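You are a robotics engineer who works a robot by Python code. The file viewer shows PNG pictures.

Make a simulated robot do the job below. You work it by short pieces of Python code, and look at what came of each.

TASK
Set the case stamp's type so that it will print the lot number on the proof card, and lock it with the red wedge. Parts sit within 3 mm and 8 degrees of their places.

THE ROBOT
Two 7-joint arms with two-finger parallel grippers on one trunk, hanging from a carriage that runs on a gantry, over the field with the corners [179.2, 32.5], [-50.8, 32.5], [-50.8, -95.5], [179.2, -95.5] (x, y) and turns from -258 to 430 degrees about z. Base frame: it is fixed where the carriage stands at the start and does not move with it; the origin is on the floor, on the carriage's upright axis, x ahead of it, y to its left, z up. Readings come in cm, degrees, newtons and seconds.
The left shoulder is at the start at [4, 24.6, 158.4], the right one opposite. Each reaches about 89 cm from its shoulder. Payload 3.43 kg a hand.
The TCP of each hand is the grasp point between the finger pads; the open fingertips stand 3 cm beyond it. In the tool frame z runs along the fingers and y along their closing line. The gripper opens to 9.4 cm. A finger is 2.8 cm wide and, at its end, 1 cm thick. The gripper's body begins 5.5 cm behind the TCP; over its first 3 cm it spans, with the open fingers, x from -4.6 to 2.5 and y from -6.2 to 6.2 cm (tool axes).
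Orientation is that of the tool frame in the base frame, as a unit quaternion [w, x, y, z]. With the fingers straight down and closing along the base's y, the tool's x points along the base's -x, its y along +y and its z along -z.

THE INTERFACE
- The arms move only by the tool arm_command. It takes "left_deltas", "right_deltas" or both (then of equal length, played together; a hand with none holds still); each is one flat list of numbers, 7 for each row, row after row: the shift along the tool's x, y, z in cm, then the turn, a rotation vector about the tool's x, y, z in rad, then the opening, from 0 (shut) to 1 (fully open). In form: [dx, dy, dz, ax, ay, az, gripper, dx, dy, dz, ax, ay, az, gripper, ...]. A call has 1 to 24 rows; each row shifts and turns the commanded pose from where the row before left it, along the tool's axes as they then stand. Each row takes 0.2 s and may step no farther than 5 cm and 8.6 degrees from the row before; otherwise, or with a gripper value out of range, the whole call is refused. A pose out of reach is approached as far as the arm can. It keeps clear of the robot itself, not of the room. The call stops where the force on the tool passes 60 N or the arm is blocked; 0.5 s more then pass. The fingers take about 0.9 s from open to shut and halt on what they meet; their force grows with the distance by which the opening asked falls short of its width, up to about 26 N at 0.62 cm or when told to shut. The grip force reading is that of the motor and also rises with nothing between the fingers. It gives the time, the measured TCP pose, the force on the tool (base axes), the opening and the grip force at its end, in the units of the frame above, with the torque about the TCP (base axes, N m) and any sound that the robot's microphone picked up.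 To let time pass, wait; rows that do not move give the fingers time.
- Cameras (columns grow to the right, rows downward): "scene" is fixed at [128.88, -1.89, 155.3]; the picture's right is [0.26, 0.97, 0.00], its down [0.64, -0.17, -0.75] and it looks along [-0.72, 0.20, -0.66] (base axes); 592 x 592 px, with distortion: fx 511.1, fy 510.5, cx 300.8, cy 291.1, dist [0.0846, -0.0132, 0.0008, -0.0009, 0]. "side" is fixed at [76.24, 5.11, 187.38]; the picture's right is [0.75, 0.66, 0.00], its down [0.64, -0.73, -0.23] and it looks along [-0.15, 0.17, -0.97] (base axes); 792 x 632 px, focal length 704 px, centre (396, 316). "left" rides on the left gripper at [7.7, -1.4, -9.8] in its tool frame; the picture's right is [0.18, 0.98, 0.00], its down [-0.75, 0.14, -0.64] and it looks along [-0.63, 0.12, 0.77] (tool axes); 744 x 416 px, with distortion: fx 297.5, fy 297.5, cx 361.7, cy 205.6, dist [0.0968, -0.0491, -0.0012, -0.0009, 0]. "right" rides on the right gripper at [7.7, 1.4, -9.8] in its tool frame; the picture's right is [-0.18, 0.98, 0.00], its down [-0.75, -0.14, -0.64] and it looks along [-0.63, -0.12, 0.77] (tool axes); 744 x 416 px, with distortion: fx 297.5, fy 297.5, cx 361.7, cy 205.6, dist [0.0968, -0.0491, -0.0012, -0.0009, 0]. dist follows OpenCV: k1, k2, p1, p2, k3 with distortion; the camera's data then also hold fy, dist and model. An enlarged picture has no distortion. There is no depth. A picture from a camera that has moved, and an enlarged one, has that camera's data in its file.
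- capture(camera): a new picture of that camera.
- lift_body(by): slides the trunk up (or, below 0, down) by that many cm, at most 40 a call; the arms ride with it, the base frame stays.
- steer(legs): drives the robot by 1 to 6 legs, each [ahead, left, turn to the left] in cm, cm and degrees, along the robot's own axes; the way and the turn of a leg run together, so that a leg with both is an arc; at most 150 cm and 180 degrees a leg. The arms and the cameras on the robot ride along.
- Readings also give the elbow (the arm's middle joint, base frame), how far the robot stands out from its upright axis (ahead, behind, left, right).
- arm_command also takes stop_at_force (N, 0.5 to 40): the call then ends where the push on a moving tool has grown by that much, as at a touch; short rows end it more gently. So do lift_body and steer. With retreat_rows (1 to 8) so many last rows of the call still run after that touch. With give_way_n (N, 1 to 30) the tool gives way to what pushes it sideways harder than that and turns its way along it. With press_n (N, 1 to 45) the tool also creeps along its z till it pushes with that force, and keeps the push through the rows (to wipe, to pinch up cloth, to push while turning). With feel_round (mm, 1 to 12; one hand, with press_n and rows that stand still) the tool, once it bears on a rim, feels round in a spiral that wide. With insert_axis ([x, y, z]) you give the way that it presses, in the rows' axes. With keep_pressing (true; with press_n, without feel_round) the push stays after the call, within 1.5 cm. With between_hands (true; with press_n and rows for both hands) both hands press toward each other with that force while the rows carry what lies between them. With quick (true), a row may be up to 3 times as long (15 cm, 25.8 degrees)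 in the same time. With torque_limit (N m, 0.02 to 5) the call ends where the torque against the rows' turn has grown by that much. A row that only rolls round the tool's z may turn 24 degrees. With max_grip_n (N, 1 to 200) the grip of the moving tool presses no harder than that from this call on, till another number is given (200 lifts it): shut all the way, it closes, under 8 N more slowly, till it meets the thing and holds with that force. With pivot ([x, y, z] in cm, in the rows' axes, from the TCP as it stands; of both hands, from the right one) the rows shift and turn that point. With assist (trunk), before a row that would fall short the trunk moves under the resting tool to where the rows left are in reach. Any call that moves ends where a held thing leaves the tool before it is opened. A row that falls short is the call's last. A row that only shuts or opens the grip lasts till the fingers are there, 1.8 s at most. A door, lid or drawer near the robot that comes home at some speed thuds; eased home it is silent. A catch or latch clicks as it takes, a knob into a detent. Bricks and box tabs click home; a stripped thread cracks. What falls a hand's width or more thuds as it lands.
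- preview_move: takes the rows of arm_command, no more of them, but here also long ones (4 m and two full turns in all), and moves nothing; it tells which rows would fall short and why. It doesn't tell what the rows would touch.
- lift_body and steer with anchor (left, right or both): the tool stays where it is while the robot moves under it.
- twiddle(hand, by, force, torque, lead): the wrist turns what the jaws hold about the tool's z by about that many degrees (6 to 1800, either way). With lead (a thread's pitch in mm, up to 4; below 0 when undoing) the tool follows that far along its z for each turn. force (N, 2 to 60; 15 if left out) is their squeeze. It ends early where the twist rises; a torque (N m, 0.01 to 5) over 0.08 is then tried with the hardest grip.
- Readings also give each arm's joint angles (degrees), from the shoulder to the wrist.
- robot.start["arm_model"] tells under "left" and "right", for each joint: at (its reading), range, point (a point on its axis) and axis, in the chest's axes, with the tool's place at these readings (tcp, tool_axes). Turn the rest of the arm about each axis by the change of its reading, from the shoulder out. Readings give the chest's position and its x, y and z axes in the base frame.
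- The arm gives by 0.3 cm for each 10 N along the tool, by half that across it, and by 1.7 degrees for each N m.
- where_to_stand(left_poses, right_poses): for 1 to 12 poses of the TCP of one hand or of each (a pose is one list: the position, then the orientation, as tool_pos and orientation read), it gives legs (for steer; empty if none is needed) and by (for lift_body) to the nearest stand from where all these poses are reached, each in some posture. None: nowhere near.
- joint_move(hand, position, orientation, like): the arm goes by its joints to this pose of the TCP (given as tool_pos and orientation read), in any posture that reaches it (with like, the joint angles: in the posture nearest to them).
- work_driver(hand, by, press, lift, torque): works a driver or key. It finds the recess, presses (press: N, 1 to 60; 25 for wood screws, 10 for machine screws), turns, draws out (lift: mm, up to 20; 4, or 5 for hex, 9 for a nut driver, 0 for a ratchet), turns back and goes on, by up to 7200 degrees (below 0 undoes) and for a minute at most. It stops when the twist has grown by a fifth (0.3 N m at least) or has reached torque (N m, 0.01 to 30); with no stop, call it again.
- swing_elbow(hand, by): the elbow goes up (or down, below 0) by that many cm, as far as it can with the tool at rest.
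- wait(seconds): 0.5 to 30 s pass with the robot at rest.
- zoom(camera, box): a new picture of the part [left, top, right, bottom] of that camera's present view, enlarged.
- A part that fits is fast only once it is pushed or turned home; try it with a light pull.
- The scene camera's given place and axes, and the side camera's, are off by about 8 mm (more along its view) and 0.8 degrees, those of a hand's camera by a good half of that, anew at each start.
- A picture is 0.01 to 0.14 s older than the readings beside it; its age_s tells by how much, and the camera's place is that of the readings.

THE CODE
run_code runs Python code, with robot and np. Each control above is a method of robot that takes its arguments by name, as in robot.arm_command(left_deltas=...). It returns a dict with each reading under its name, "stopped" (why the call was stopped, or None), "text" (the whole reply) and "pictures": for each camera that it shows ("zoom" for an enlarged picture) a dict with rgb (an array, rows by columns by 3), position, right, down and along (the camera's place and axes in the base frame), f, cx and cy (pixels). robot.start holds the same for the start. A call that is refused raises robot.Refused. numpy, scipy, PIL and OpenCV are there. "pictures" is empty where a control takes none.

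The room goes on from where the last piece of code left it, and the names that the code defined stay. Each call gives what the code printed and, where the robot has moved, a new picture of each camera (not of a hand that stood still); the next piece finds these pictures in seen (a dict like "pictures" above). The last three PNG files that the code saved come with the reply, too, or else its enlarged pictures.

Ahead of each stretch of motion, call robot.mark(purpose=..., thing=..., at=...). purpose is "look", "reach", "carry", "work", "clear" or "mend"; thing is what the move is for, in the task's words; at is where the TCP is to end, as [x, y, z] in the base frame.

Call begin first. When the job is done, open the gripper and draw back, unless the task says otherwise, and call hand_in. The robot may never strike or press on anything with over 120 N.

Request:
begin()

```text
The code runs in /workdir/runs/start0.
t: 0.0
left_tool_pos: [35.13, 36.13, 108.05]
left_orientation: [0.0, 0.0, 1.0, 0.0]
left_force: [-0.3, 0.3, -0.5]
left_wrist_torque: [-0.01, 0.03, -0.03]
left_finger_gap: 9.4
left_finger_force: 0.0
left_joint angles: [-9.7, -3.2, 19.5, 109.3, 1.5, -99.1, -21.2]
left_elbow: [1.16, 23.6, 124.22]
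right_tool_pos: [48.98, -3.64, 119.53]
right_orientation: [0.0, -0.001, 1.0, 0.0]
right_force: [0.4, 0.2, 0.3]
right_wrist_torque: [0.0, 0.01, -0.03]
right_finger_gap: 9.4
right_finger_force: 0.0
right_joint angles: [19.8, -6.9, -26.8, 91.3, 7.8, -112.2, 20.2]
right_elbow: [18.05, -18.97, 128.08]
trunk travel left (down, up): [-73.7, 4.4]
robot x, y, heading: [0.18, -0.13, -0.3]
stands out: [53.8, 9.4, 42.3, 31.0]
chest position: [-0.11, 0.01, 158.45]
chest axes: [[1.0, 0.0, 0.0], [0.0, 1.0, 0.0], [0.0, 0.0, 1.0]]
at 0 s; pictures: scene, right, left, side
```

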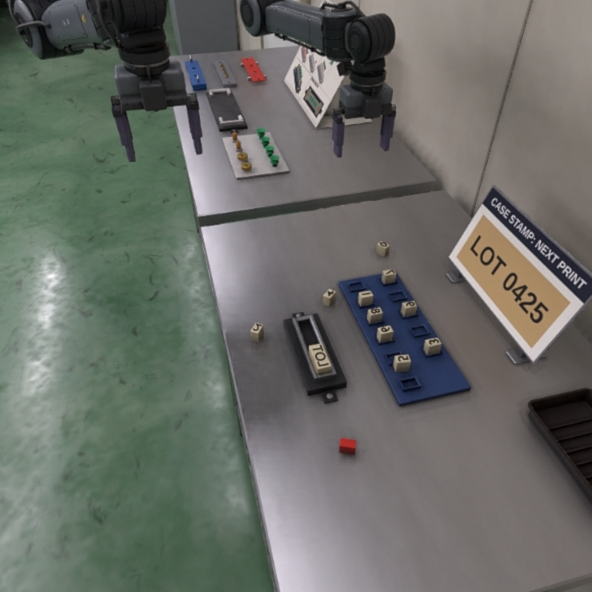

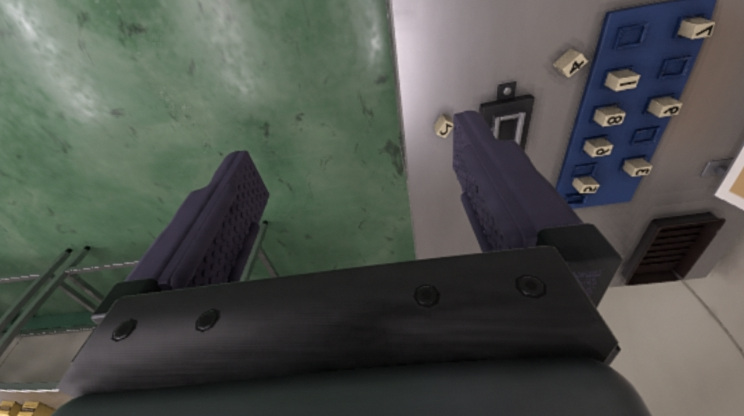

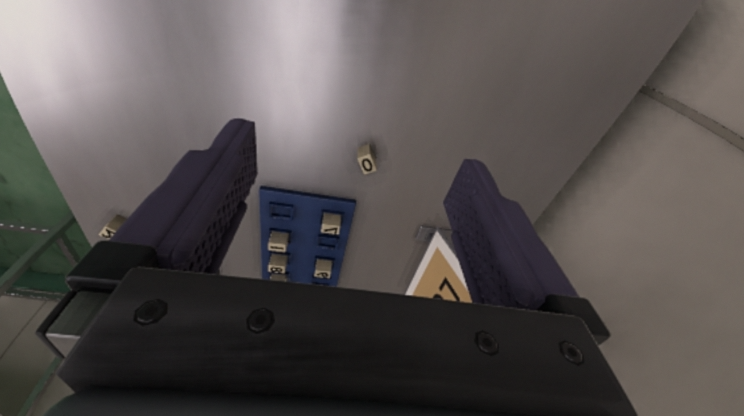

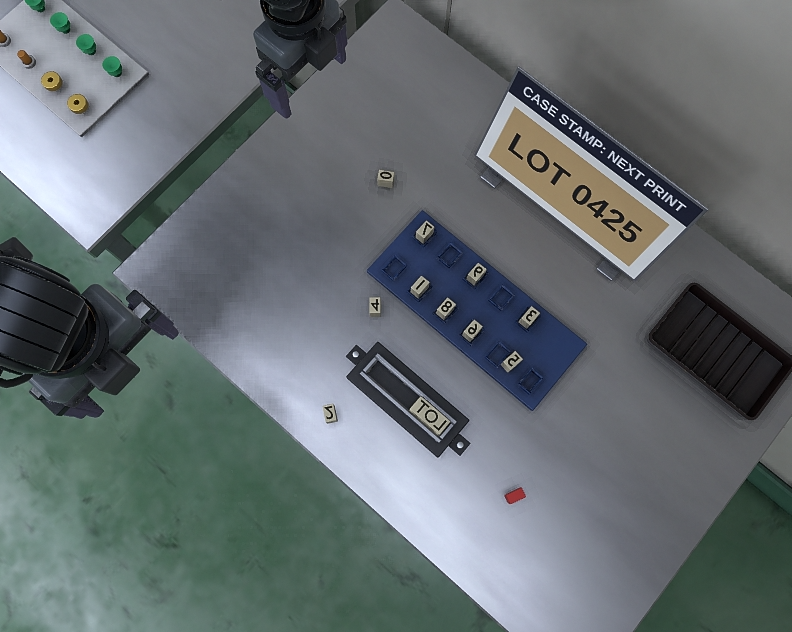

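```python
from PIL import Image
import cv2
def save(p,name):
    Image.fromarray(p['rgb'].astype(np.uint8)).save(name)
Z={}
def zm(cam,box,name):
    r=robot.zoom(camera=cam,box=box)
    p=r['pictures']['zoom']; Z[name]=p; save(p,name+'.png'); return p
p=zm('side',[335,330,485,470],'a')
print({k:(v if k!='rgb' else v.shape) for k,v in p.items()})
zm('side',[355,195,595,415],'b')
zm('scene',[270,300,370,410],'c')
print(robot.start.keys())
print(robot.start['arm_model'])
```

```text
{'position': array([ 76.24,   5.11, 187.38]), 'right': array([0.7542, 0.6567, 0.    ]), 'down': array([ 0.6397, -0.7347, -0.2259]), 'along': array([-0.1483,  0.1704, -0.9741]), 'f': 3179.1, 'cx': 332.8, 'cy': -63.2, 'age_s': 0.105, 'rgb': (632, 792, 3)}
dict_keys(['stopped', 'text', 't', 'left_tool_pos', 'left_orientation', 'left_force', 'left_wrist_torque', 'left_finger_gap', 'left_finger_force', 'left_joint angles', 'left_elbow', 'right_tool_pos', 'right_orientation', 'right_force', 'right_wrist_torque', 'right_finger_gap', 'right_finger_force', 'right_joint angles', 'right_elbow', 'trunk travel left (down, up)', 'robot x, y, heading', 'stands out', 'chest position', 'chest axes', 'pictures', 'arm_model'])
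{'left': {'at': [-9.69, -3.2, 19.46, 109.25, 1.53, -99.05, -21.21], 'range': [[-66.0, 170.0], [-23.0, 147.0], [-147.0, 147.0], [2.0, 144.0], [-84.0, 84.0], [-115.0, 115.0], [-172.0, 172.0]], 'point': [[4.0, 17.32, 0.0], [4.0, 24.62, 0.0], [2.29, 24.05, -10.0], [1.2, 23.77, -33.9], [27.98, 33.35, -32.53], [35.17, 36.15, -31.3], [35.17, 36.15, -36.8]], 'axis': [[0.0, -1.0, 0.0], [0.9857, 0.0, -0.1684], [0.1681, 0.0558, 0.9842], [0.3372, -0.9414, -0.0043], [-0.1467, -0.057, 0.9875], [0.362, -0.9322, 0.0], [0.0, 0.0, 1.0]], 'slides': [False, False, False, False, False, False, False], 'tcp': [35.17, 36.15, -50.3], 'tool_axes': [[-1.0, -0.0001, 0.0], [-0.0001, 1.0, 0.0], [0.0, 0.0, -1.0]]}, 'right': {'at': [19.76, -6.91, -26.77, 91.29, 7.8, -112.15, 20.21], 'range': [[-66.0, 170.0], [-23.0, 147.0], [-147.0, 147.0], [2.0, 144.0], [-84.0, 84.0], [-115.0, 115.0], [-172.0, 172.0]], 'point': [[4.0, -17.32, 0.0], [4.0, -24.62, 0.0], [7.41, -23.4, -9.49], [17.94, -19.15, -30.55], [42.09, -6.16, -22.87], [48.88, -3.66, -19.92], [48.89, -3.66, -25.42]], 'axis': [[0.0, -1.0, 0.0], [-0.9411, 0.0, -0.338], [0.3356, 0.1202, -0.9343], [0.4602, -0.8864, 0.0512], [0.354, 0.1303, -0.9261], [0.3454, -0.9385, 0.0], [0.0001, 0.0001, -1.0]], 'slides': [False, False, False, False, False, False, False], 'tcp': [48.89, -3.66, -38.92], 'tool_axes': [[-1.0, 0.0001, -0.0001], [0.0001, 1.0, 0.0001], [0.0001, 0.0001, -1.0]]}}
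at 0 s; pictures: a.png, b.png, c.png
```

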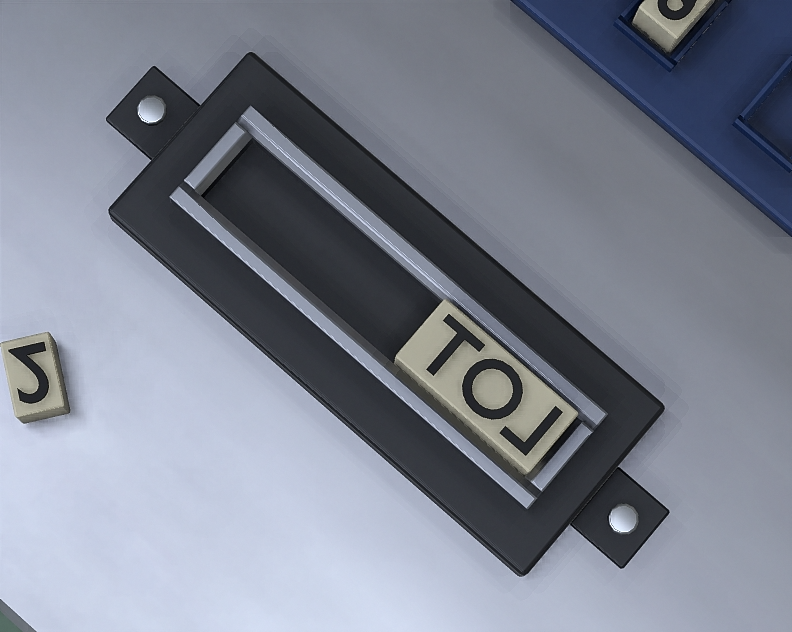

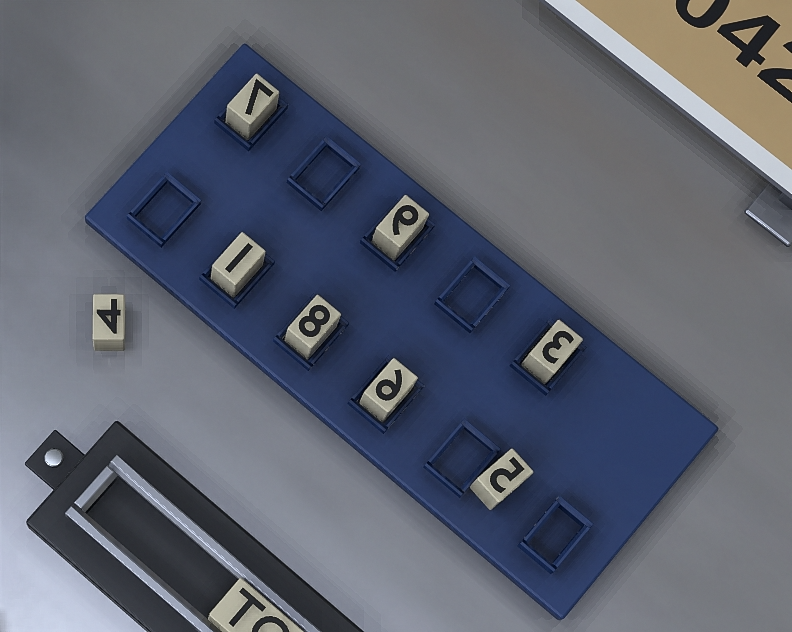

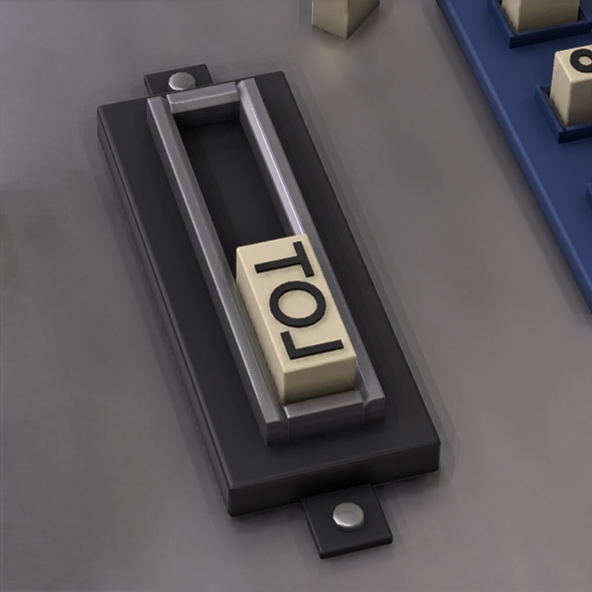

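```python
def mont(names,out,cols=3,sz=400):
    ims=[cv2.resize(Z[n]['rgb'].astype(np.uint8),(sz,int(sz*Z[n]['rgb'].shape[0]/Z[n]['rgb'].shape[1])),interpolation=cv2.INTER_AREA) for n in names]
    h=max(i.shape[0] for i in ims)
    rows=(len(ims)+cols-1)//cols
    M=np.zeros((rows*h,cols*sz,3),np.uint8)
    for k,i in enumerate(ims):
        M[(k//cols)*h:(k//cols)*h+i.shape[0],(k%cols)*sz:(k%cols+1)*sz]=i
    Image.fromarray(M).save(out)
def zq(cam,c,half,name):
    W,H={'side':(792,632),'scene':(592,592)}.get(cam,(744,416))
    r=robot.zoom(camera=cam,box=[c[0]-half,c[1]-half*H/W,c[0]+half,c[1]+half*H/W]); Z[name]=r['pictures']['zoom']; return Z[name]
for n,c in dict(s0=(386,178),s4=(375,306),sA=(331,412),sB=(512,361),sW=(515,495),s3=(528,317)).items(): zq('side',c,25,n)
for n,c in dict(c0=(382,248),c4=(329,297),cA=(257,331),cB=(402,363),cW=(347,446),c3=(432,347)).items(): zq('scene',c,20,n)
mont(['s0','s4','sA','sB','sW','s3'],'m1.png')
mont(['c0','c4','cA','cB','cW','c3'],'m2.png')
zm('side',[465,60,715,290],'card')
print(Z['s0']['f'],Z['c0']['f'])
```

```text
11155.0 7556.5
at 0 s; pictures: m1.png, m2.png, card.png
```

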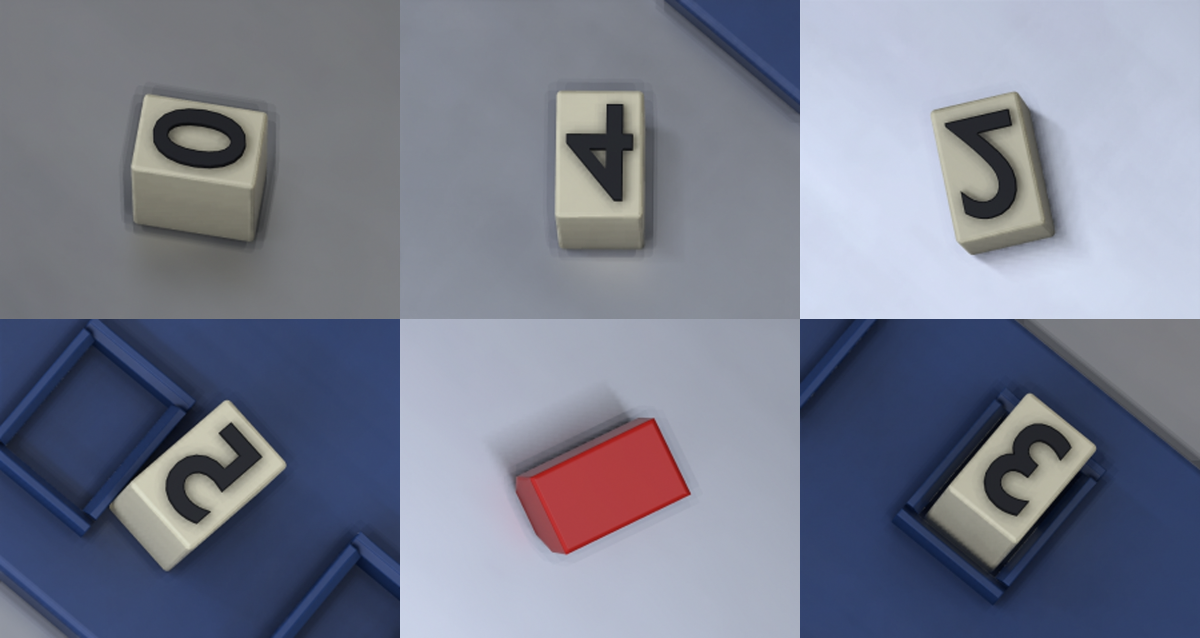

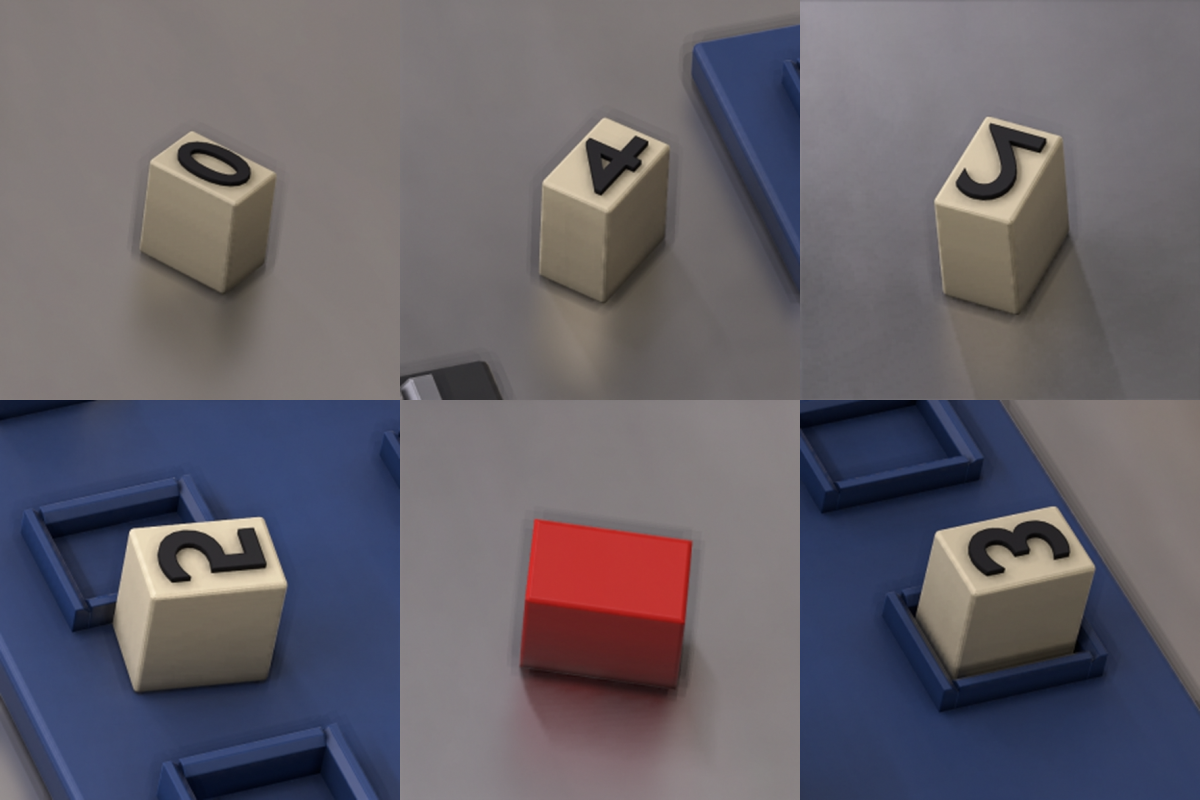

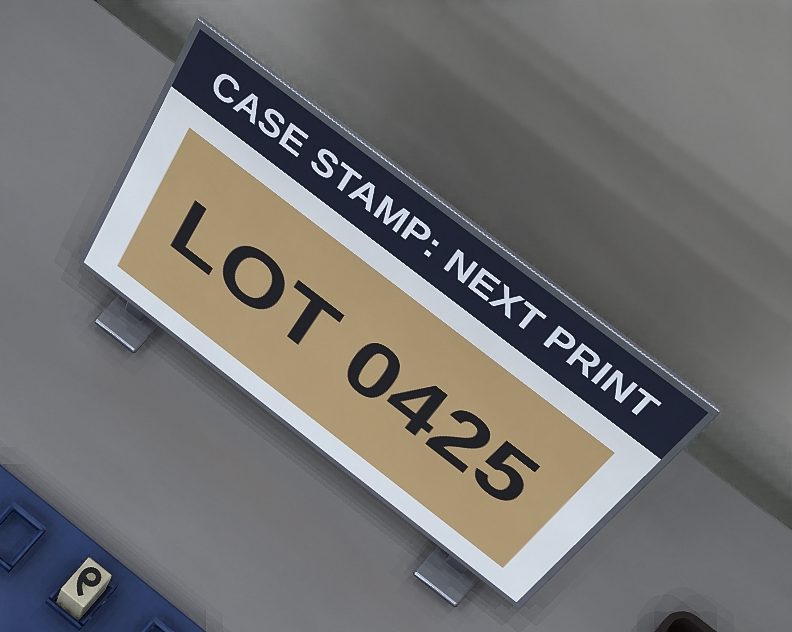

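```python
zq('scene',(130,135),45,'cfR'); zq('scene',(362,130),45,'cfL'); zq('side',(150,315),50,'sfR'); zq('side',(280,85),50,'sfL')
mont(['cfR','cfL','sfR','sfL'],'m1.png',cols=2,sz=592)
zq('scene',(304,324),22,'cE'); zq('side',(374,364),28,'sE'); zq('scene',(322,365),24,'cL'); zq('side',(432,418),32,'sL')
mont(['cE','cL','sE','sL'],'m2.png',cols=2,sz=592)
zq('scene',(347,446),13,'cW2'); zq('side',(515,495),16,'sW2')
mont(['cW2','sW2'],'m3.png',cols=2,sz=592)
```

```text
at 0 s; pictures: m1.png, m2.png, m3.png
```

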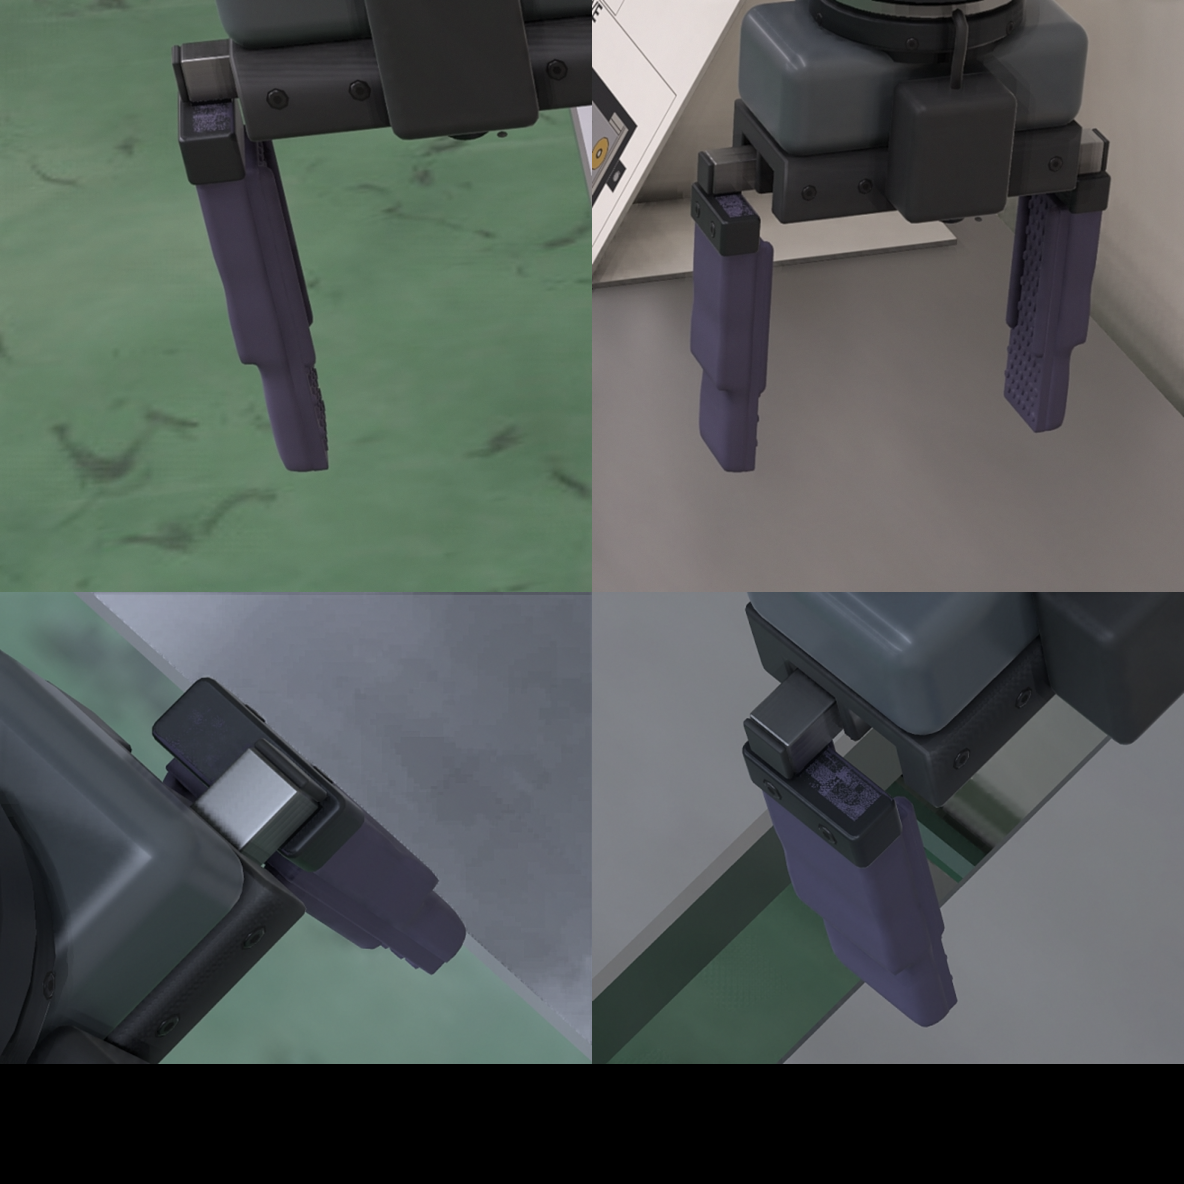

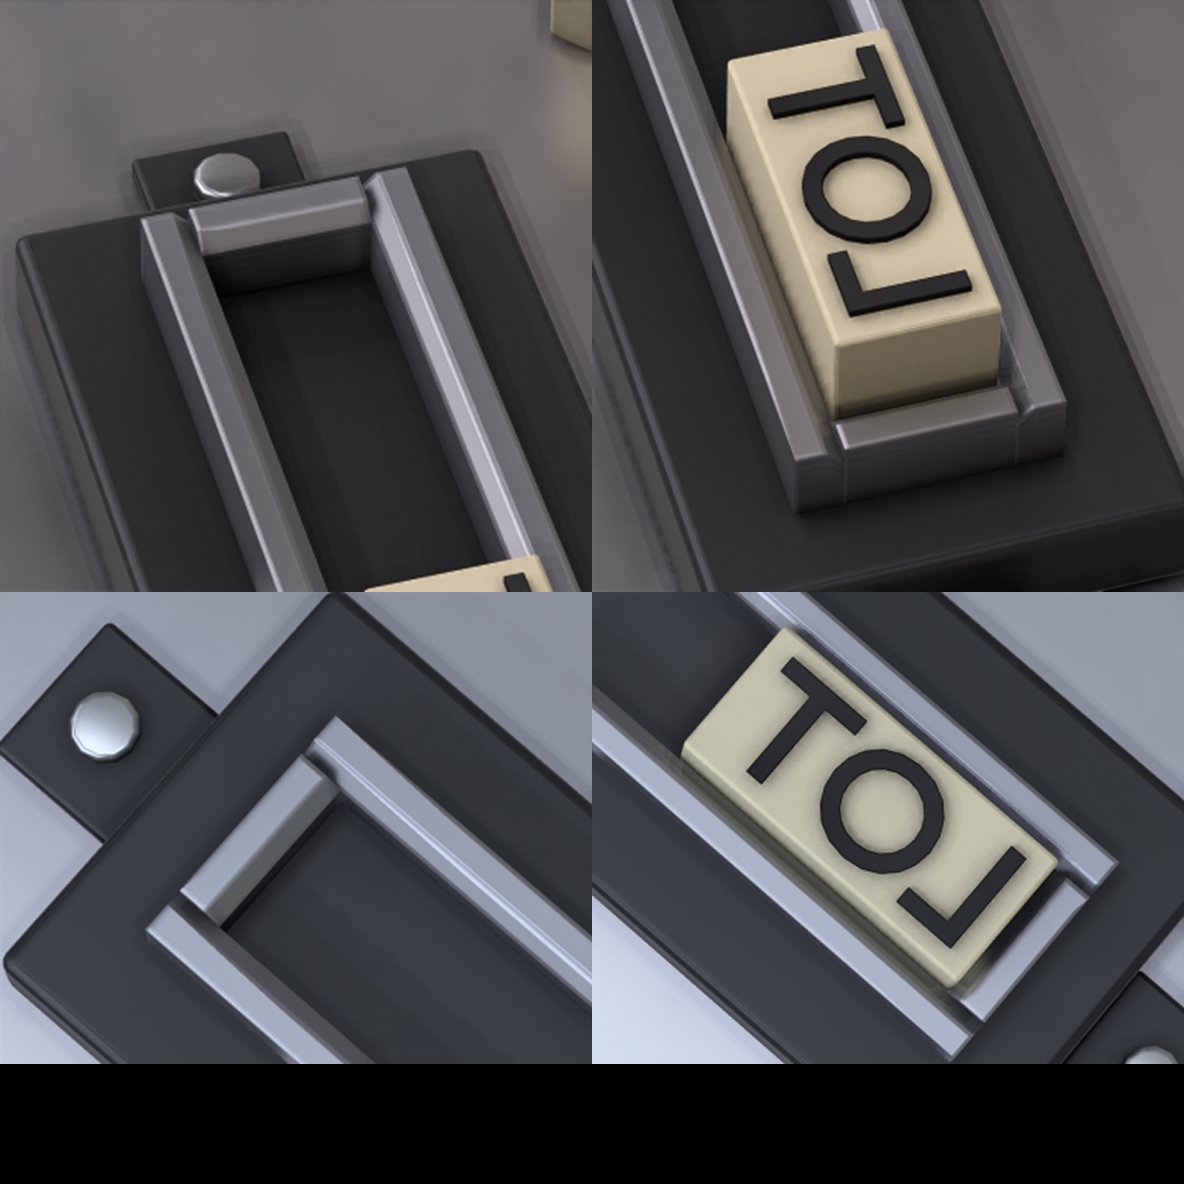

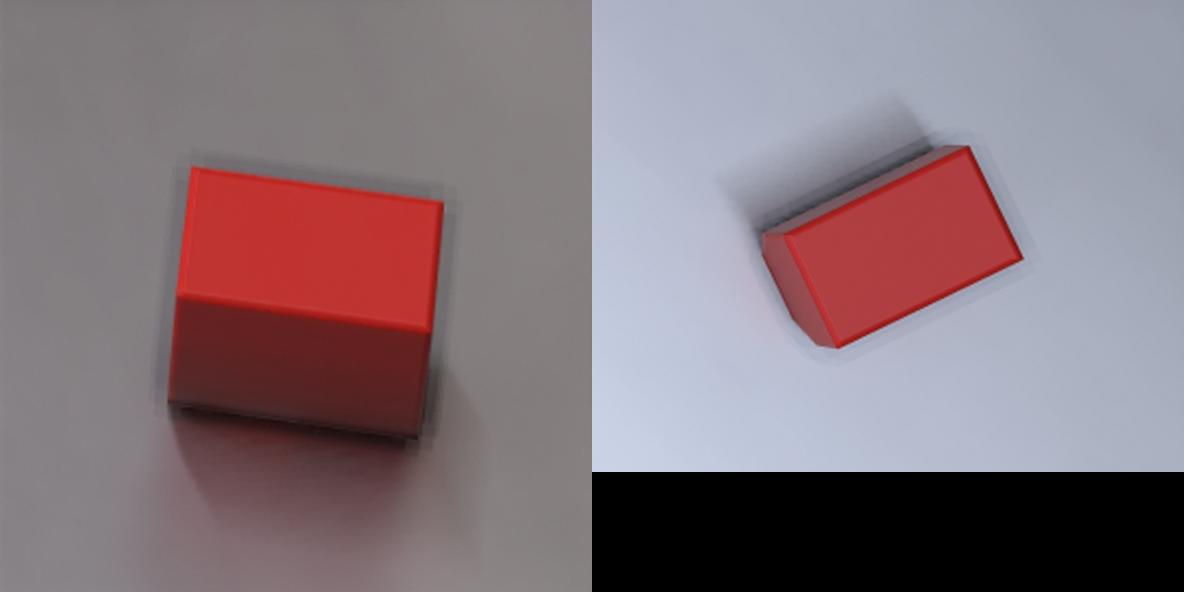

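```python
zq('right',(571,63),45,'r4'); zq('right',(444,125),45,'rA'); zq('right',(586,185),45,'rB'); zq('right',(507,110),55,'rE')
zq('left',(367,158),36,'l0'); zq('left',(113,230),45,'lA')
mont(['r4','rA','rB','rE','l0','lA'],'m1.png',cols=2,sz=744)
for n in ['r4','l0']: print({k:(v if k!='rgb' else v.shape) for k,v in Z[n].items()})
def ray(p,uv):
    d=np.array(p['along'])+np.array(p['right'])*(uv[0]-p['cx'])/p['f']+np.array(p['down'])*(uv[1]-p['cy'])/p['f']
    return np.array(p['position'],float),d/np.linalg.norm(d)
def tri(obs):
    A=np.zeros((3,3));b=np.zeros(3)
    rs=[ray(Z[n] if isinstance(n,str) else n,uv) for n,uv in obs]
    for o,d in rs:
        M=np.eye(3)-np.outer(d,d);A+=M;b+=M@o
    X=np.linalg.solve(A,b)
    return X.round(2),[round(float(np.linalg.norm(np.cross(X-o,d))),2) for o,d in rs]
print('boltA',tri([('a',(151,109)),('c',(181,80))]))
print('boltB',tri([('a',(623,519)),('c',(348,514))]))
k=792/400;kc=592/400
print('0',tri([('s0',(199*k,138*k)),('c0',(213*kc,163*kc))]))
print('4',tri([('s4',(220*k,201*k)),('c4',(198*kc,193*kc))]))
print('2',tri([('sA',(145*k,123*k)),('cA',(191*kc,124*kc))]))
print('5',tri([('sB',(262*k,133*k)),('cB',(265*kc,165*kc))]))
print('W',tri([('sW',(254*k,101*k)),('cW',(291*kc,142*kc))]))
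```

```text
{'position': array([ 41.18,  -2.2 , 129.24]), 'right': array([ 1.840e-01,  9.829e-01, -5.000e-04]), 'down': array([ 0.7533, -0.1407,  0.6425]), 'along': array([ 0.6314, -0.1186, -0.7663]), 'f': 2515.4, 'cx': -1325.5, 'cy': 1363.4, 'age_s': 0.049, 'rgb': (417, 744, 3)}
{'position': array([ 27.41,  34.91, 117.81]), 'right': array([-0.1829,  0.9831,  0.0015]), 'down': array([0.7541, 0.1393, 0.6419]), 'along': array([ 0.6308,  0.1186, -0.7668]), 'f': 2917.8, 'cx': 319.9, 'cy': 673.3, 'age_s': 0.026, 'rgb': (417, 744, 3)}
boltA (array([60.36, 15.43, 86.52]), [0.82, 0.82])
boltB (array([80.16, 15.4 , 86.68]), [0.81, 0.81])
0 (array([45.86, 38.6 , 88.51]), [0.73, 0.73])
4 (array([58.85, 21.96, 88.45]), [0.77, 0.77])
2 (array([62.35,  6.75, 88.41]), [0.86, 0.86])
5 (array([78.62, 29.77, 89.56]), [0.66, 0.66])
W (array([90.11, 16.28, 88.52]), [0.76, 0.76])
at 0 s; pictures: m1.png
```

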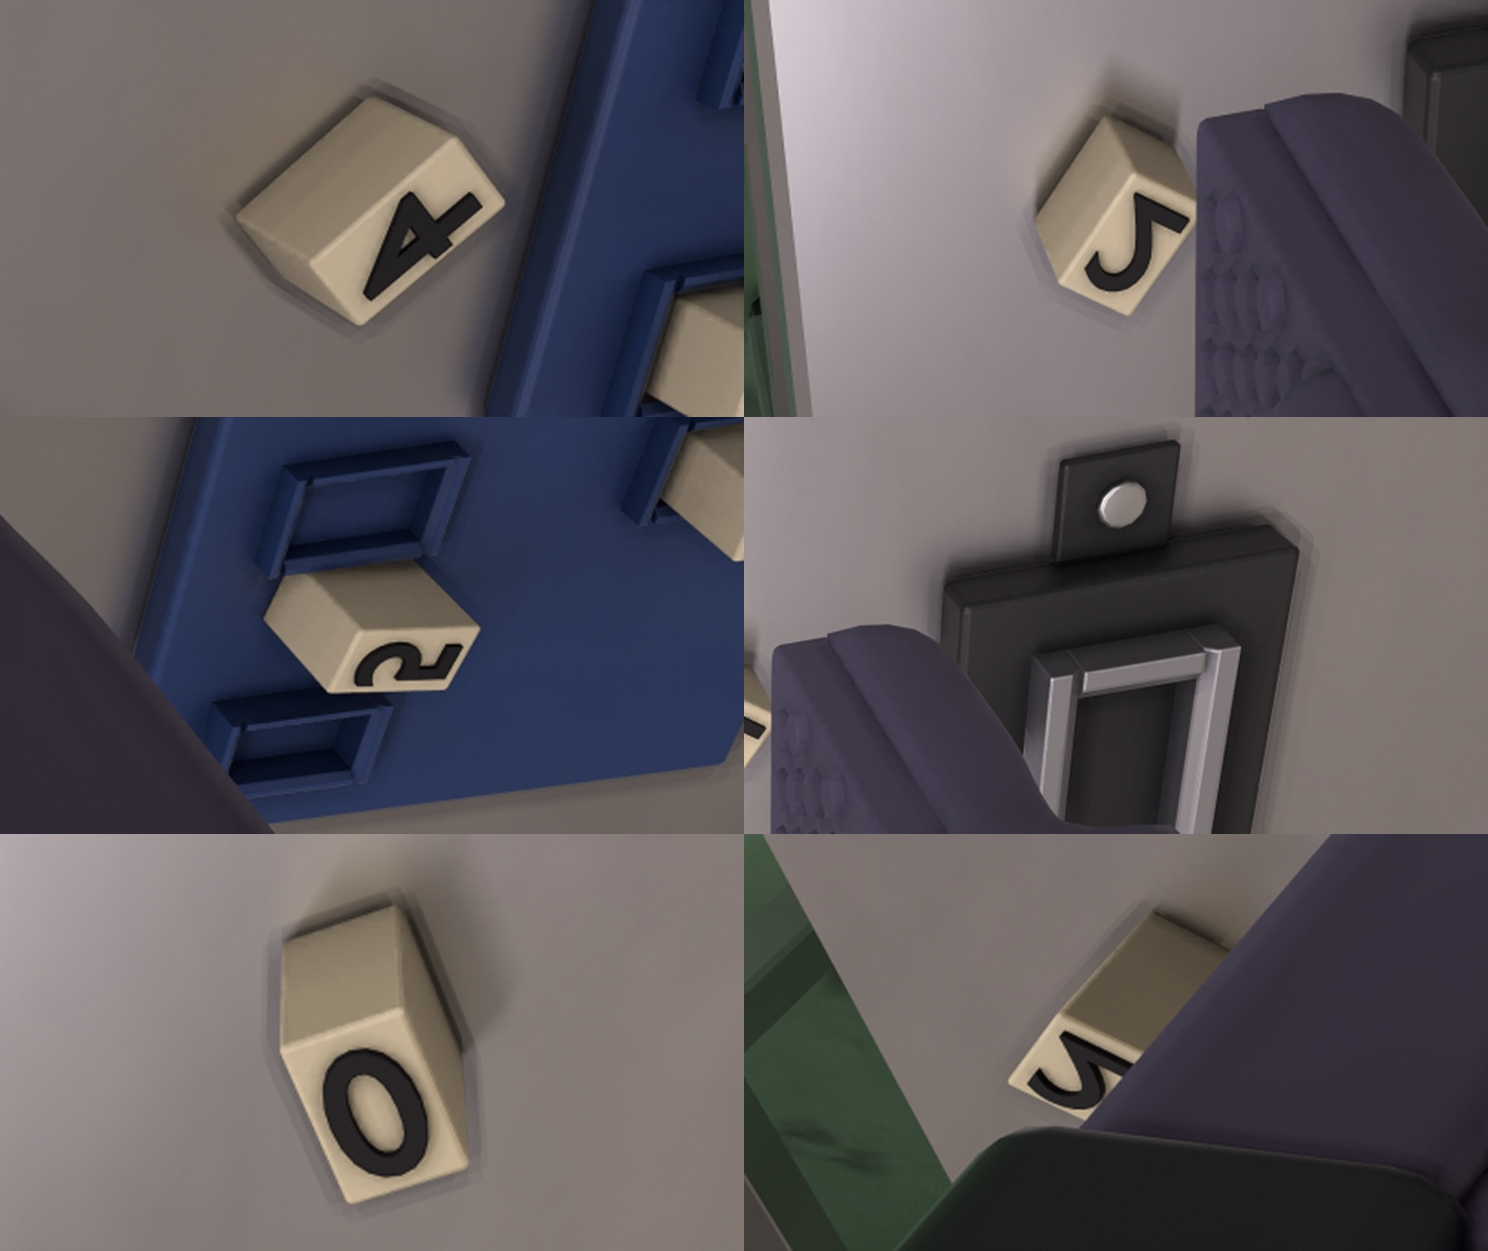

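```python
from scipy.spatial.transform import Rotation as Rot
from scipy.optimize import least_squares
from scipy import ndimage as ndi
META={}  # name -> (camera, pose id)
for n in Z:
    p=Z[n]; pos=np.array(p['position'])
    cam='side' if pos[2]>180 else 'scene' if pos[0]>120 else 'right' if pos[1]<10 else 'left'
    META[n]=(cam,0)
P={};SIG={};P0={}
def addp(name,val,sig=None):
    P[name]=np.atleast_1d(np.array(val,float)).copy();P0[name]=P[name].copy()
    SIG[name]=None if sig is None else np.broadcast_to(np.array(sig,float),P[name].shape).copy()
for c in ['side','scene']: addp('cam_'+c,np.zeros(6),[.008,.008,.008,.45,.45,.8])
for c in ['left','right']:
    addp('cam_'+c,np.zeros(6),[.005,.005,.005,.25,.25,.4]); addp('pose_%s_0'%c,np.zeros(6),[.001,.001,.001,.03,.03,.03])
def camof(n,P=P):
    p=Z[n];cam,pid=META[n]
    R=np.array([p['right'],p['down'],p['along']],float).T
    d=P['cam_'+cam]
    k='pose_%s_%d'%(cam,pid)
    if k in P: d=d+P[k]
    return np.array(p['position'],float)+R@d[3:],R@Rot.from_rotvec(d[:3]).as_matrix()
def proj(n,X,P=P):
    o,R=camof(n,P);p=Z[n]
    q=(np.atleast_2d(X)-o)@R
    return np.c_[p['cx']+p['f']*q[:,0]/q[:,2],p['cy']+p['f']*q[:,1]/q[:,2]]
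def cray(n,uv):
    o,R=camof(n);p=Z[n]
    d=R@np.array([(uv[0]-p['cx'])/p['f'],(uv[1]-p['cy'])/p['f'],1]);return o,d/np.linalg.norm(d)
def onz(n,uv,z):
    o,d=cray(n,uv);return o+d*(z-o[2])/d[2]
def ctri(obs):
    A=np.zeros((3,3));b=np.zeros(3);rs=[cray(n,uv) for n,uv in obs]
    for o,d in rs:
        M=np.eye(3)-np.outer(d,d);A+=M;b+=M@o
    X=np.linalg.solve(A,b);return X,[round(float(np.linalg.norm(np.cross(X-o,d))),3) for o,d in rs]
PT={}
s=792/592
def sE(u,v): return ('sE',(u*s,(v-592)*s))
def sL(u,v): return ('sL',((u-592)*s,(v-592)*s))
def cL(u,v): return ('cL',(u-592,v))
def rE(u,v): return ('rE',(u-744,v-417))
PT['boltA']=[('cE',(227,173)),sE(105,724),rE(1124,505)]
PT['r_mm']=[('cE',(141,219)),sE(146,930),rE(1050,678)]
PT['r_mp']=[('cE',(406,168)),sE(336,716),rE(1240,647)]
PT['r_pm']=[cL(794,459),sL(952,1060)]
PT['r_pp']=[cL(1064,402),sL(1118,862)]
PT['T1']=[cL(768,100),sL(747,772)]
PT['T2']=[cL(875,45),sL(793,657)]
PT['L1']=[cL(972,287),sL(1027,858)]
PT['L2']=[cL(851,315),sL(951,948)]
PT['boltB']=[('a',(623,519)),('c',(348,514))]
PT['g0']=[('s0',(199*k,138*k)),('c0',(213*kc,162*kc)),('l0',(376,1114-834))]
PT['g4']=[('s4',(223*k,104*k)),('c4',(248*kc,141*kc)),('r4',(482,205))]
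PT['g2']=[('sA',(145*k,123*k)),('cA',(191*kc,124*kc)),('rA',(1139-744,194)),('lA',(1066-744,1034-834))]
PT['g5']=[('sB',(262*k,133*k)),('cB',(266*kc,164*kc)),('rB',(445,680-417))]
PT['W']=[('sW2',((969-592)*s,147*s)),('cW2',(443,203))]
for q in PT: addp('pt_'+q,ctri(PT[q])[0])
EDG={} # (pic,obj) -> list of (edge index, measured pts)
OBJ={} # obj -> fn(P) -> (E,2,3)
EXTRA=[]
def resid(P,use=None):
    r=[]
    for q,obs in PT.items():
        for n,uv in obs:
            X=P['pt_'+q]
            dist=np.linalg.norm(X-Z[n]['position'])
            sg=max(2.0,0.012*Z[n]['f']/dist)
            r.append((proj(n,X,P)[0]-uv)/sg)
    cache={}
    for (n,ob),(idx,pts,sg) in EDG.items():
        if ob not in cache: cache[ob]=OBJ[ob](P)
        E=cache[ob][idx]
        ab=proj(n,E.reshape(-1,3),P).reshape(-1,2,2);a=ab[:,0];t=ab[:,1]-a;t/=np.linalg.norm(t,axis=1)[:,None]
        r.append(((pts-a)[:,0]*t[:,1]-(pts-a)[:,1]*t[:,0])/sg)
    for f in EXTRA: r.append(np.atleast_1d(f(P)).ravel())
    return np.concatenate(r)
def solve(free=None,loss='soft_l1',verbose=True):
    free=list(P) if free is None else free
    x0=np.concatenate([P[k_] for k_ in free]);sl=np.cumsum([0]+[len(P[k_]) for k_ in free])
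    def un(x):
        Q=dict(P)
        for i,k_ in enumerate(free): Q[k_]=x[sl[i]:sl[i+1]]
        return Q
    def f(x):
        Q=un(x);r=resid(Q)
        if loss!='linear': r=np.sign(r)*np.sqrt(2*(np.sqrt(1+r*r)-1))
        return np.concatenate([r]+[(Q[k_]-P0[k_])/SIG[k_] for k_ in free if SIG[k_] is not None])
    R=least_squares(f,x0,x_scale='jac',max_nfev=25,method='lm')
    P.update({k_:v.copy() for k_,v in un(R.x).items()})
    C=np.linalg.pinv(R.jac.T@R.jac);sd=np.sqrt(np.diag(C))
    global SD
    SD={k_:sd[sl[i]:sl[i+1]] for i,k_ in enumerate(free)}
    if verbose: print('cost',round(R.cost,1),'n',len(R.fun))
np.set_printoptions(precision=3,suppress=True,linewidth=160)
solve()
for k_ in P: print(k_,P[k_],SD[k_])
for q in PT: print(q,ctri(PT[q])[1])
```

```text
cost 7.7 n 112
cam_side [ 0.006  0.003 -0.001  0.212 -0.116  0.169] [0.004 0.004 0.003 0.365 0.371 0.413]
cam_scene [-0.005 -0.001  0.001 -0.652 -0.258 -0.959] [0.004 0.003 0.005 0.292 0.349 0.521]
cam_left [ 0.002 -0.    -0.003 -0.088 -0.169  0.048] [0.005 0.004 0.003 0.219 0.214 0.286]
pose_left_0 [ 0.    -0.    -0.    -0.001 -0.002  0.   ] [0.001 0.001 0.001 0.03  0.03  0.03 ]
cam_right [0.004 0.002 0.    0.251 0.057 0.091] [0.004 0.004 0.003 0.205 0.203 0.284]
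pose_right_0 [0.    0.    0.    0.004 0.001 0.001] [0.001 0.001 0.001 0.03  0.03  0.03 ]
pt_boltA [60.048 15.562 85.936] [0.283 0.213 0.363]
pt_r_mm [62.669 13.618 88.012] [0.285 0.211 0.347]
pt_r_mp [62.67  17.485 88.027] [0.287 0.211 0.35 ]
pt_r_pm [77.429 13.596 88.043] [0.331 0.226 0.335]
pt_r_pp [77.412 17.488 87.981] [0.333 0.225 0.338]
pt_T1 [72.362 14.686 89.53 ] [0.312 0.216 0.333]
pt_T2 [71.762 16.441 89.53 ] [0.311 0.216 0.336]
pt_L1 [76.334 16.455 89.496] [0.326 0.221 0.332]
pt_L2 [76.34  14.712 89.458] [0.325 0.221 0.331]
pt_boltB [79.914 15.573 85.868] [0.35  0.237 0.364]
pt_g0 [45.447 38.877 88.111] [0.267 0.255 0.419]
pt_g4 [57.344 23.53  87.96 ] [0.278 0.215 0.364]
pt_g2 [62.074  6.762 87.91 ] [0.281 0.215 0.341]
pt_g5 [78.354 30.121 88.894] [0.345 0.237 0.351]
pt_W [89.929 16.521 87.554] [0.382 0.245 0.332]
boltA [0.007, 0.012, 0.007]
r_mm [0.011, 0.013, 0.013]
r_mp [0.005, 0.005, 0.01]
r_pm [0.012, 0.012]
r_pp [0.009, 0.009]
T1 [0.001, 0.001]
T2 [0.003, 0.003]
L1 [0.013, 0.013]
L2 [0.001, 0.001]
boltB [0.018, 0.018]
g0 [0.006, 0.005, 0.003]
g4 [0.018, 0.014, 0.014]
g2 [0.01, 0.013, 0.025, 0.009]
g5 [0.027, 0.026, 0.015]
W [0.005, 0.005]
at 0 s; pictures: none, as the robot has not moved
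```

```python
def Rz(a): return Rot.from_euler('z',a).as_matrix()
CORN=np.array([[x,y,z] for z in (0,1) for x,y in ((-.5,-.5),(.5,-.5),(.5,.5),(-.5,.5))])
BE=[(0,1),(1,2),(2,3),(3,0),(4,5),(5,6),(6,7),(7,4),(0,4),(1,5),(2,6),(3,7)]
FN=np.array([[0,-1,0],[1,0,0],[0,1,0],[-1,0,0],[0,0,-1],[0,0,1]],float)
EF=[(0,4),(1,4),(2,4),(3,4),(0,5),(1,5),(2,5),(3,5),(3,0),(0,1),(1,2),(2,3)]
def boxE(c,R,dims):
    V=(CORN*dims)@R.T+c
    return V[np.array(BE)]
BOX={}
def addbox(name,fn): BOX[name]=fn; OBJ[name]=lambda P,fn=fn: boxE(*fn(P))
def visedges(n,name):
    c,R,d=BOX[name](P);E=OBJ[name](P);o,_=camof(n);out=[]
    for i in range(12):
        v=o-E[i].mean(0);v/=np.linalg.norm(v)
        a,b=[(R@FN[f])@v for f in EF[i]]
        if max(a,b)>0.12 and min(abs(a),abs(b))>0.06: out.append(i)
    return out
def meas(n,name,edges=None,rng=0.1,ns=10,lo=.15,hi=.85,thr=1.0,sg=0.025):
    img=Z[n]['rgb'].astype(float);E=OBJ[name](P);o,_=camof(n)
    if edges is None: edges=visedges(n,name)
    pxcm=Z[n]['f']/np.linalg.norm(E.reshape(-1,3).mean(0)-o)
    sm=max(1.0,0.012*pxcm)
    img=ndi.gaussian_filter(img,(sm,sm,0));H,W=img.shape[:2]
    idx=[];pts=[]
    for i in edges:
        a,b=proj(n,E[i]);L=np.linalg.norm(b-a)
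        if L<8: continue
        t=(b-a)/L;nn=np.array([-t[1],t[0]]);r=np.arange(-rng*pxcm,rng*pxcm+.01,.5)
        for u in np.linspace(lo,hi,ns):
            q=a+(b-a)*u;S=q+r[:,None]*nn
            if S.min()<2 or S[:,0].max()>W-3 or S[:,1].max()>H-3: continue
            v=0
            for dt in (-2,0,2):
                S2=S+dt*t
                v=v+np.stack([ndi.map_coordinates(img[...,c],[S2[:,1]-.5,S2[:,0]-.5],order=1,mode='nearest') for c in range(3)],1)/3
            g=np.linalg.norm(np.gradient(v,axis=0),axis=1)*2
            j=np.argmax(g)
            if g[j]<thr or j in (0,len(g)-1): continue
            idx.append(i);pts.append(S[j])
    if idx: EDG[(n,name)]=(np.array(idx),np.array(pts),max(1.5,sg*pxcm))
    else: EDG.pop((n,name),None)
def overlay(n,names,pts=True,edges=None):
    im=np.ascontiguousarray(Z[n]['rgb'].astype(np.uint8)).copy()
    for name in names:
        E=OBJ[name](P)
        for i in (edges if edges is not None else visedges(n,name) if name in BOX else range(len(E))):
            a,b=((proj(n,E[i])-.5)*16).astype(int)
            cv2.line(im,tuple(map(int,a)),tuple(map(int,b)),(0,255,0),1,cv2.LINE_AA,4)
        if pts and (n,name) in EDG:
            for q in EDG[(n,name)][1]: cv2.circle(im,(int(q[0]),int(q[1])),2,(255,0,255),-1)
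    return im
def sheet(ims,out,cols=3,w=520):
    ims=[cv2.resize(i,(w,int(w*i.shape[0]/i.shape[1])),interpolation=cv2.INTER_AREA) for i in ims]
    rows=[ims[i:i+cols] for i in range(0,len(ims),cols)]
    M=np.zeros((sum(max(i.shape[0] for i in r) for r in rows),cols*w,3),np.uint8);y=0
    for r in rows:
        for j,i in enumerate(r): M[y:y+i.shape[0],j*w:(j+1)*w]=i
        y+=max(i.shape[0] for i in r)
    Image.fromarray(M).save(out)
# top-face corners in the side pictures (montage px), ordered: glyph-bottom pair, glyph-top pair
tops={'0':('s0',[(145,94),(131,172),(267,111),(255,186)],87.9),'4':('s4',[(556,91),(643,91),(556,217),(644,217)],87.9),
 '2':('sA',[(931,110),(1021,92),(960,239),(1051,219)],87.9),'5':('sB',[(132,489),(189,553),(228,400),(288,465)],88.8)}
off={'s0':(0,0),'s4':(400,0),'sA':(800,0),'sB':(0,319)}
addp('dims',[1.5,2.4,2.4]);addp('zt',85.45);addp('ztray',86.4)
for d,(n,uv,z) in tops.items():
    X=np.array([onz(n,(np.array(q)-off[n])*k,z) for q in uv]);up=X[2:].mean(0)-X[:2].mean(0)
    yaw=np.arctan2(up[1],up[0])-np.pi/2
    print(d,X.mean(0),np.degrees(yaw),np.linalg.norm(up),np.linalg.norm(X[0]-X[1]))
    addp('b'+d,[*X.mean(0)[:2],yaw])
    addbox('b'+d,lambda P,d=d:(np.r_[P['b'+d][:2],P['ztray' if d=='5' else 'zt']],Rz(P['b'+d][2]),P['dims']))
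VIEWS={'b0':['s0','c0','l0'],'b4':['s4','c4','r4'],'b2':['sA','cA','rA'],'b5':['sB','cB','rB']}
sheet([overlay(n,[b]) for b in VIEWS for n in VIEWS[b]],'m1.png')
```

```text
0 [45.423 38.919 87.9  ] -56.59735171945654 2.3624077887673405 1.623291483482858
4 [57.646 22.566 87.9  ] -138.3160436577391 2.3645511145139753 1.5866736445189562
2 [63.17   6.747 87.9  ] -124.72125112258671 2.306220540878837 1.6074889706478466
5 [77.926 29.204 88.8  ] -7.332943058427678 2.391001202423602 1.4961492432462553
at 0 s; pictures: none, as the robot has not moved
```

```python
P['dims'][:]=[1.6,2.4,2.4]
def bedges(n,b):
    e=visedges(n,b)
    if n=='rA': e=[i for i in e if proj(n,OBJ[b](P)[i])[:,0].max()<450]
    return e
for rng in (0.18,0.1,0.06):
    for b in VIEWS:
        for n in VIEWS[b]: meas(n,b,edges=bedges(n,b),rng=rng)
    solve()
for k_ in P:
    if not k_.startswith('p'): print(k_,P[k_],SD[k_])
print({b:np.degrees(P[b][2]).round(1) for b in VIEWS})
sheet([overlay(n,[b]) for b in VIEWS for n in VIEWS[b]],'m1.png')
```

```text
cost 452.5 n 876
cost 201.2 n 940
cost 124.1 n 929
cam_side [ 0.002  0.007 -0.002 -0.072 -0.172  0.063] [0.002 0.003 0.003 0.278 0.258 0.393]
cam_scene [-0.008 -0.004  0.003 -0.515 -0.33  -1.231] [0.001 0.002 0.002 0.268 0.274 0.465]
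cam_left [ 0.001 -0.003 -0.007 -0.112 -0.204  0.224] [0.003 0.003 0.002 0.205 0.198 0.239]
cam_right [ 0.    -0.002 -0.     0.286  0.101  0.092] [0.002 0.002 0.002 0.188 0.182 0.236]
dims [1.561 2.375 2.473] [0.009 0.012 0.014]
zt [85.226] [0.287]
ztray [86.206] [0.282]
b0 [45.669 38.77  -1.018] [0.215 0.206 0.004]
b4 [57.877 22.413 -2.426] [0.212 0.171 0.004]
b2 [63.395  6.502 -2.202] [0.219 0.172 0.005]
b5 [78.181 29.108 -0.151] [0.265 0.192 0.005]
{'b0': np.float64(-58.3), 'b4': np.float64(-139.0), 'b2': np.float64(-126.2), 'b5': np.float64(-8.6)}
at 0 s; pictures: none, as the robot has not moved
```

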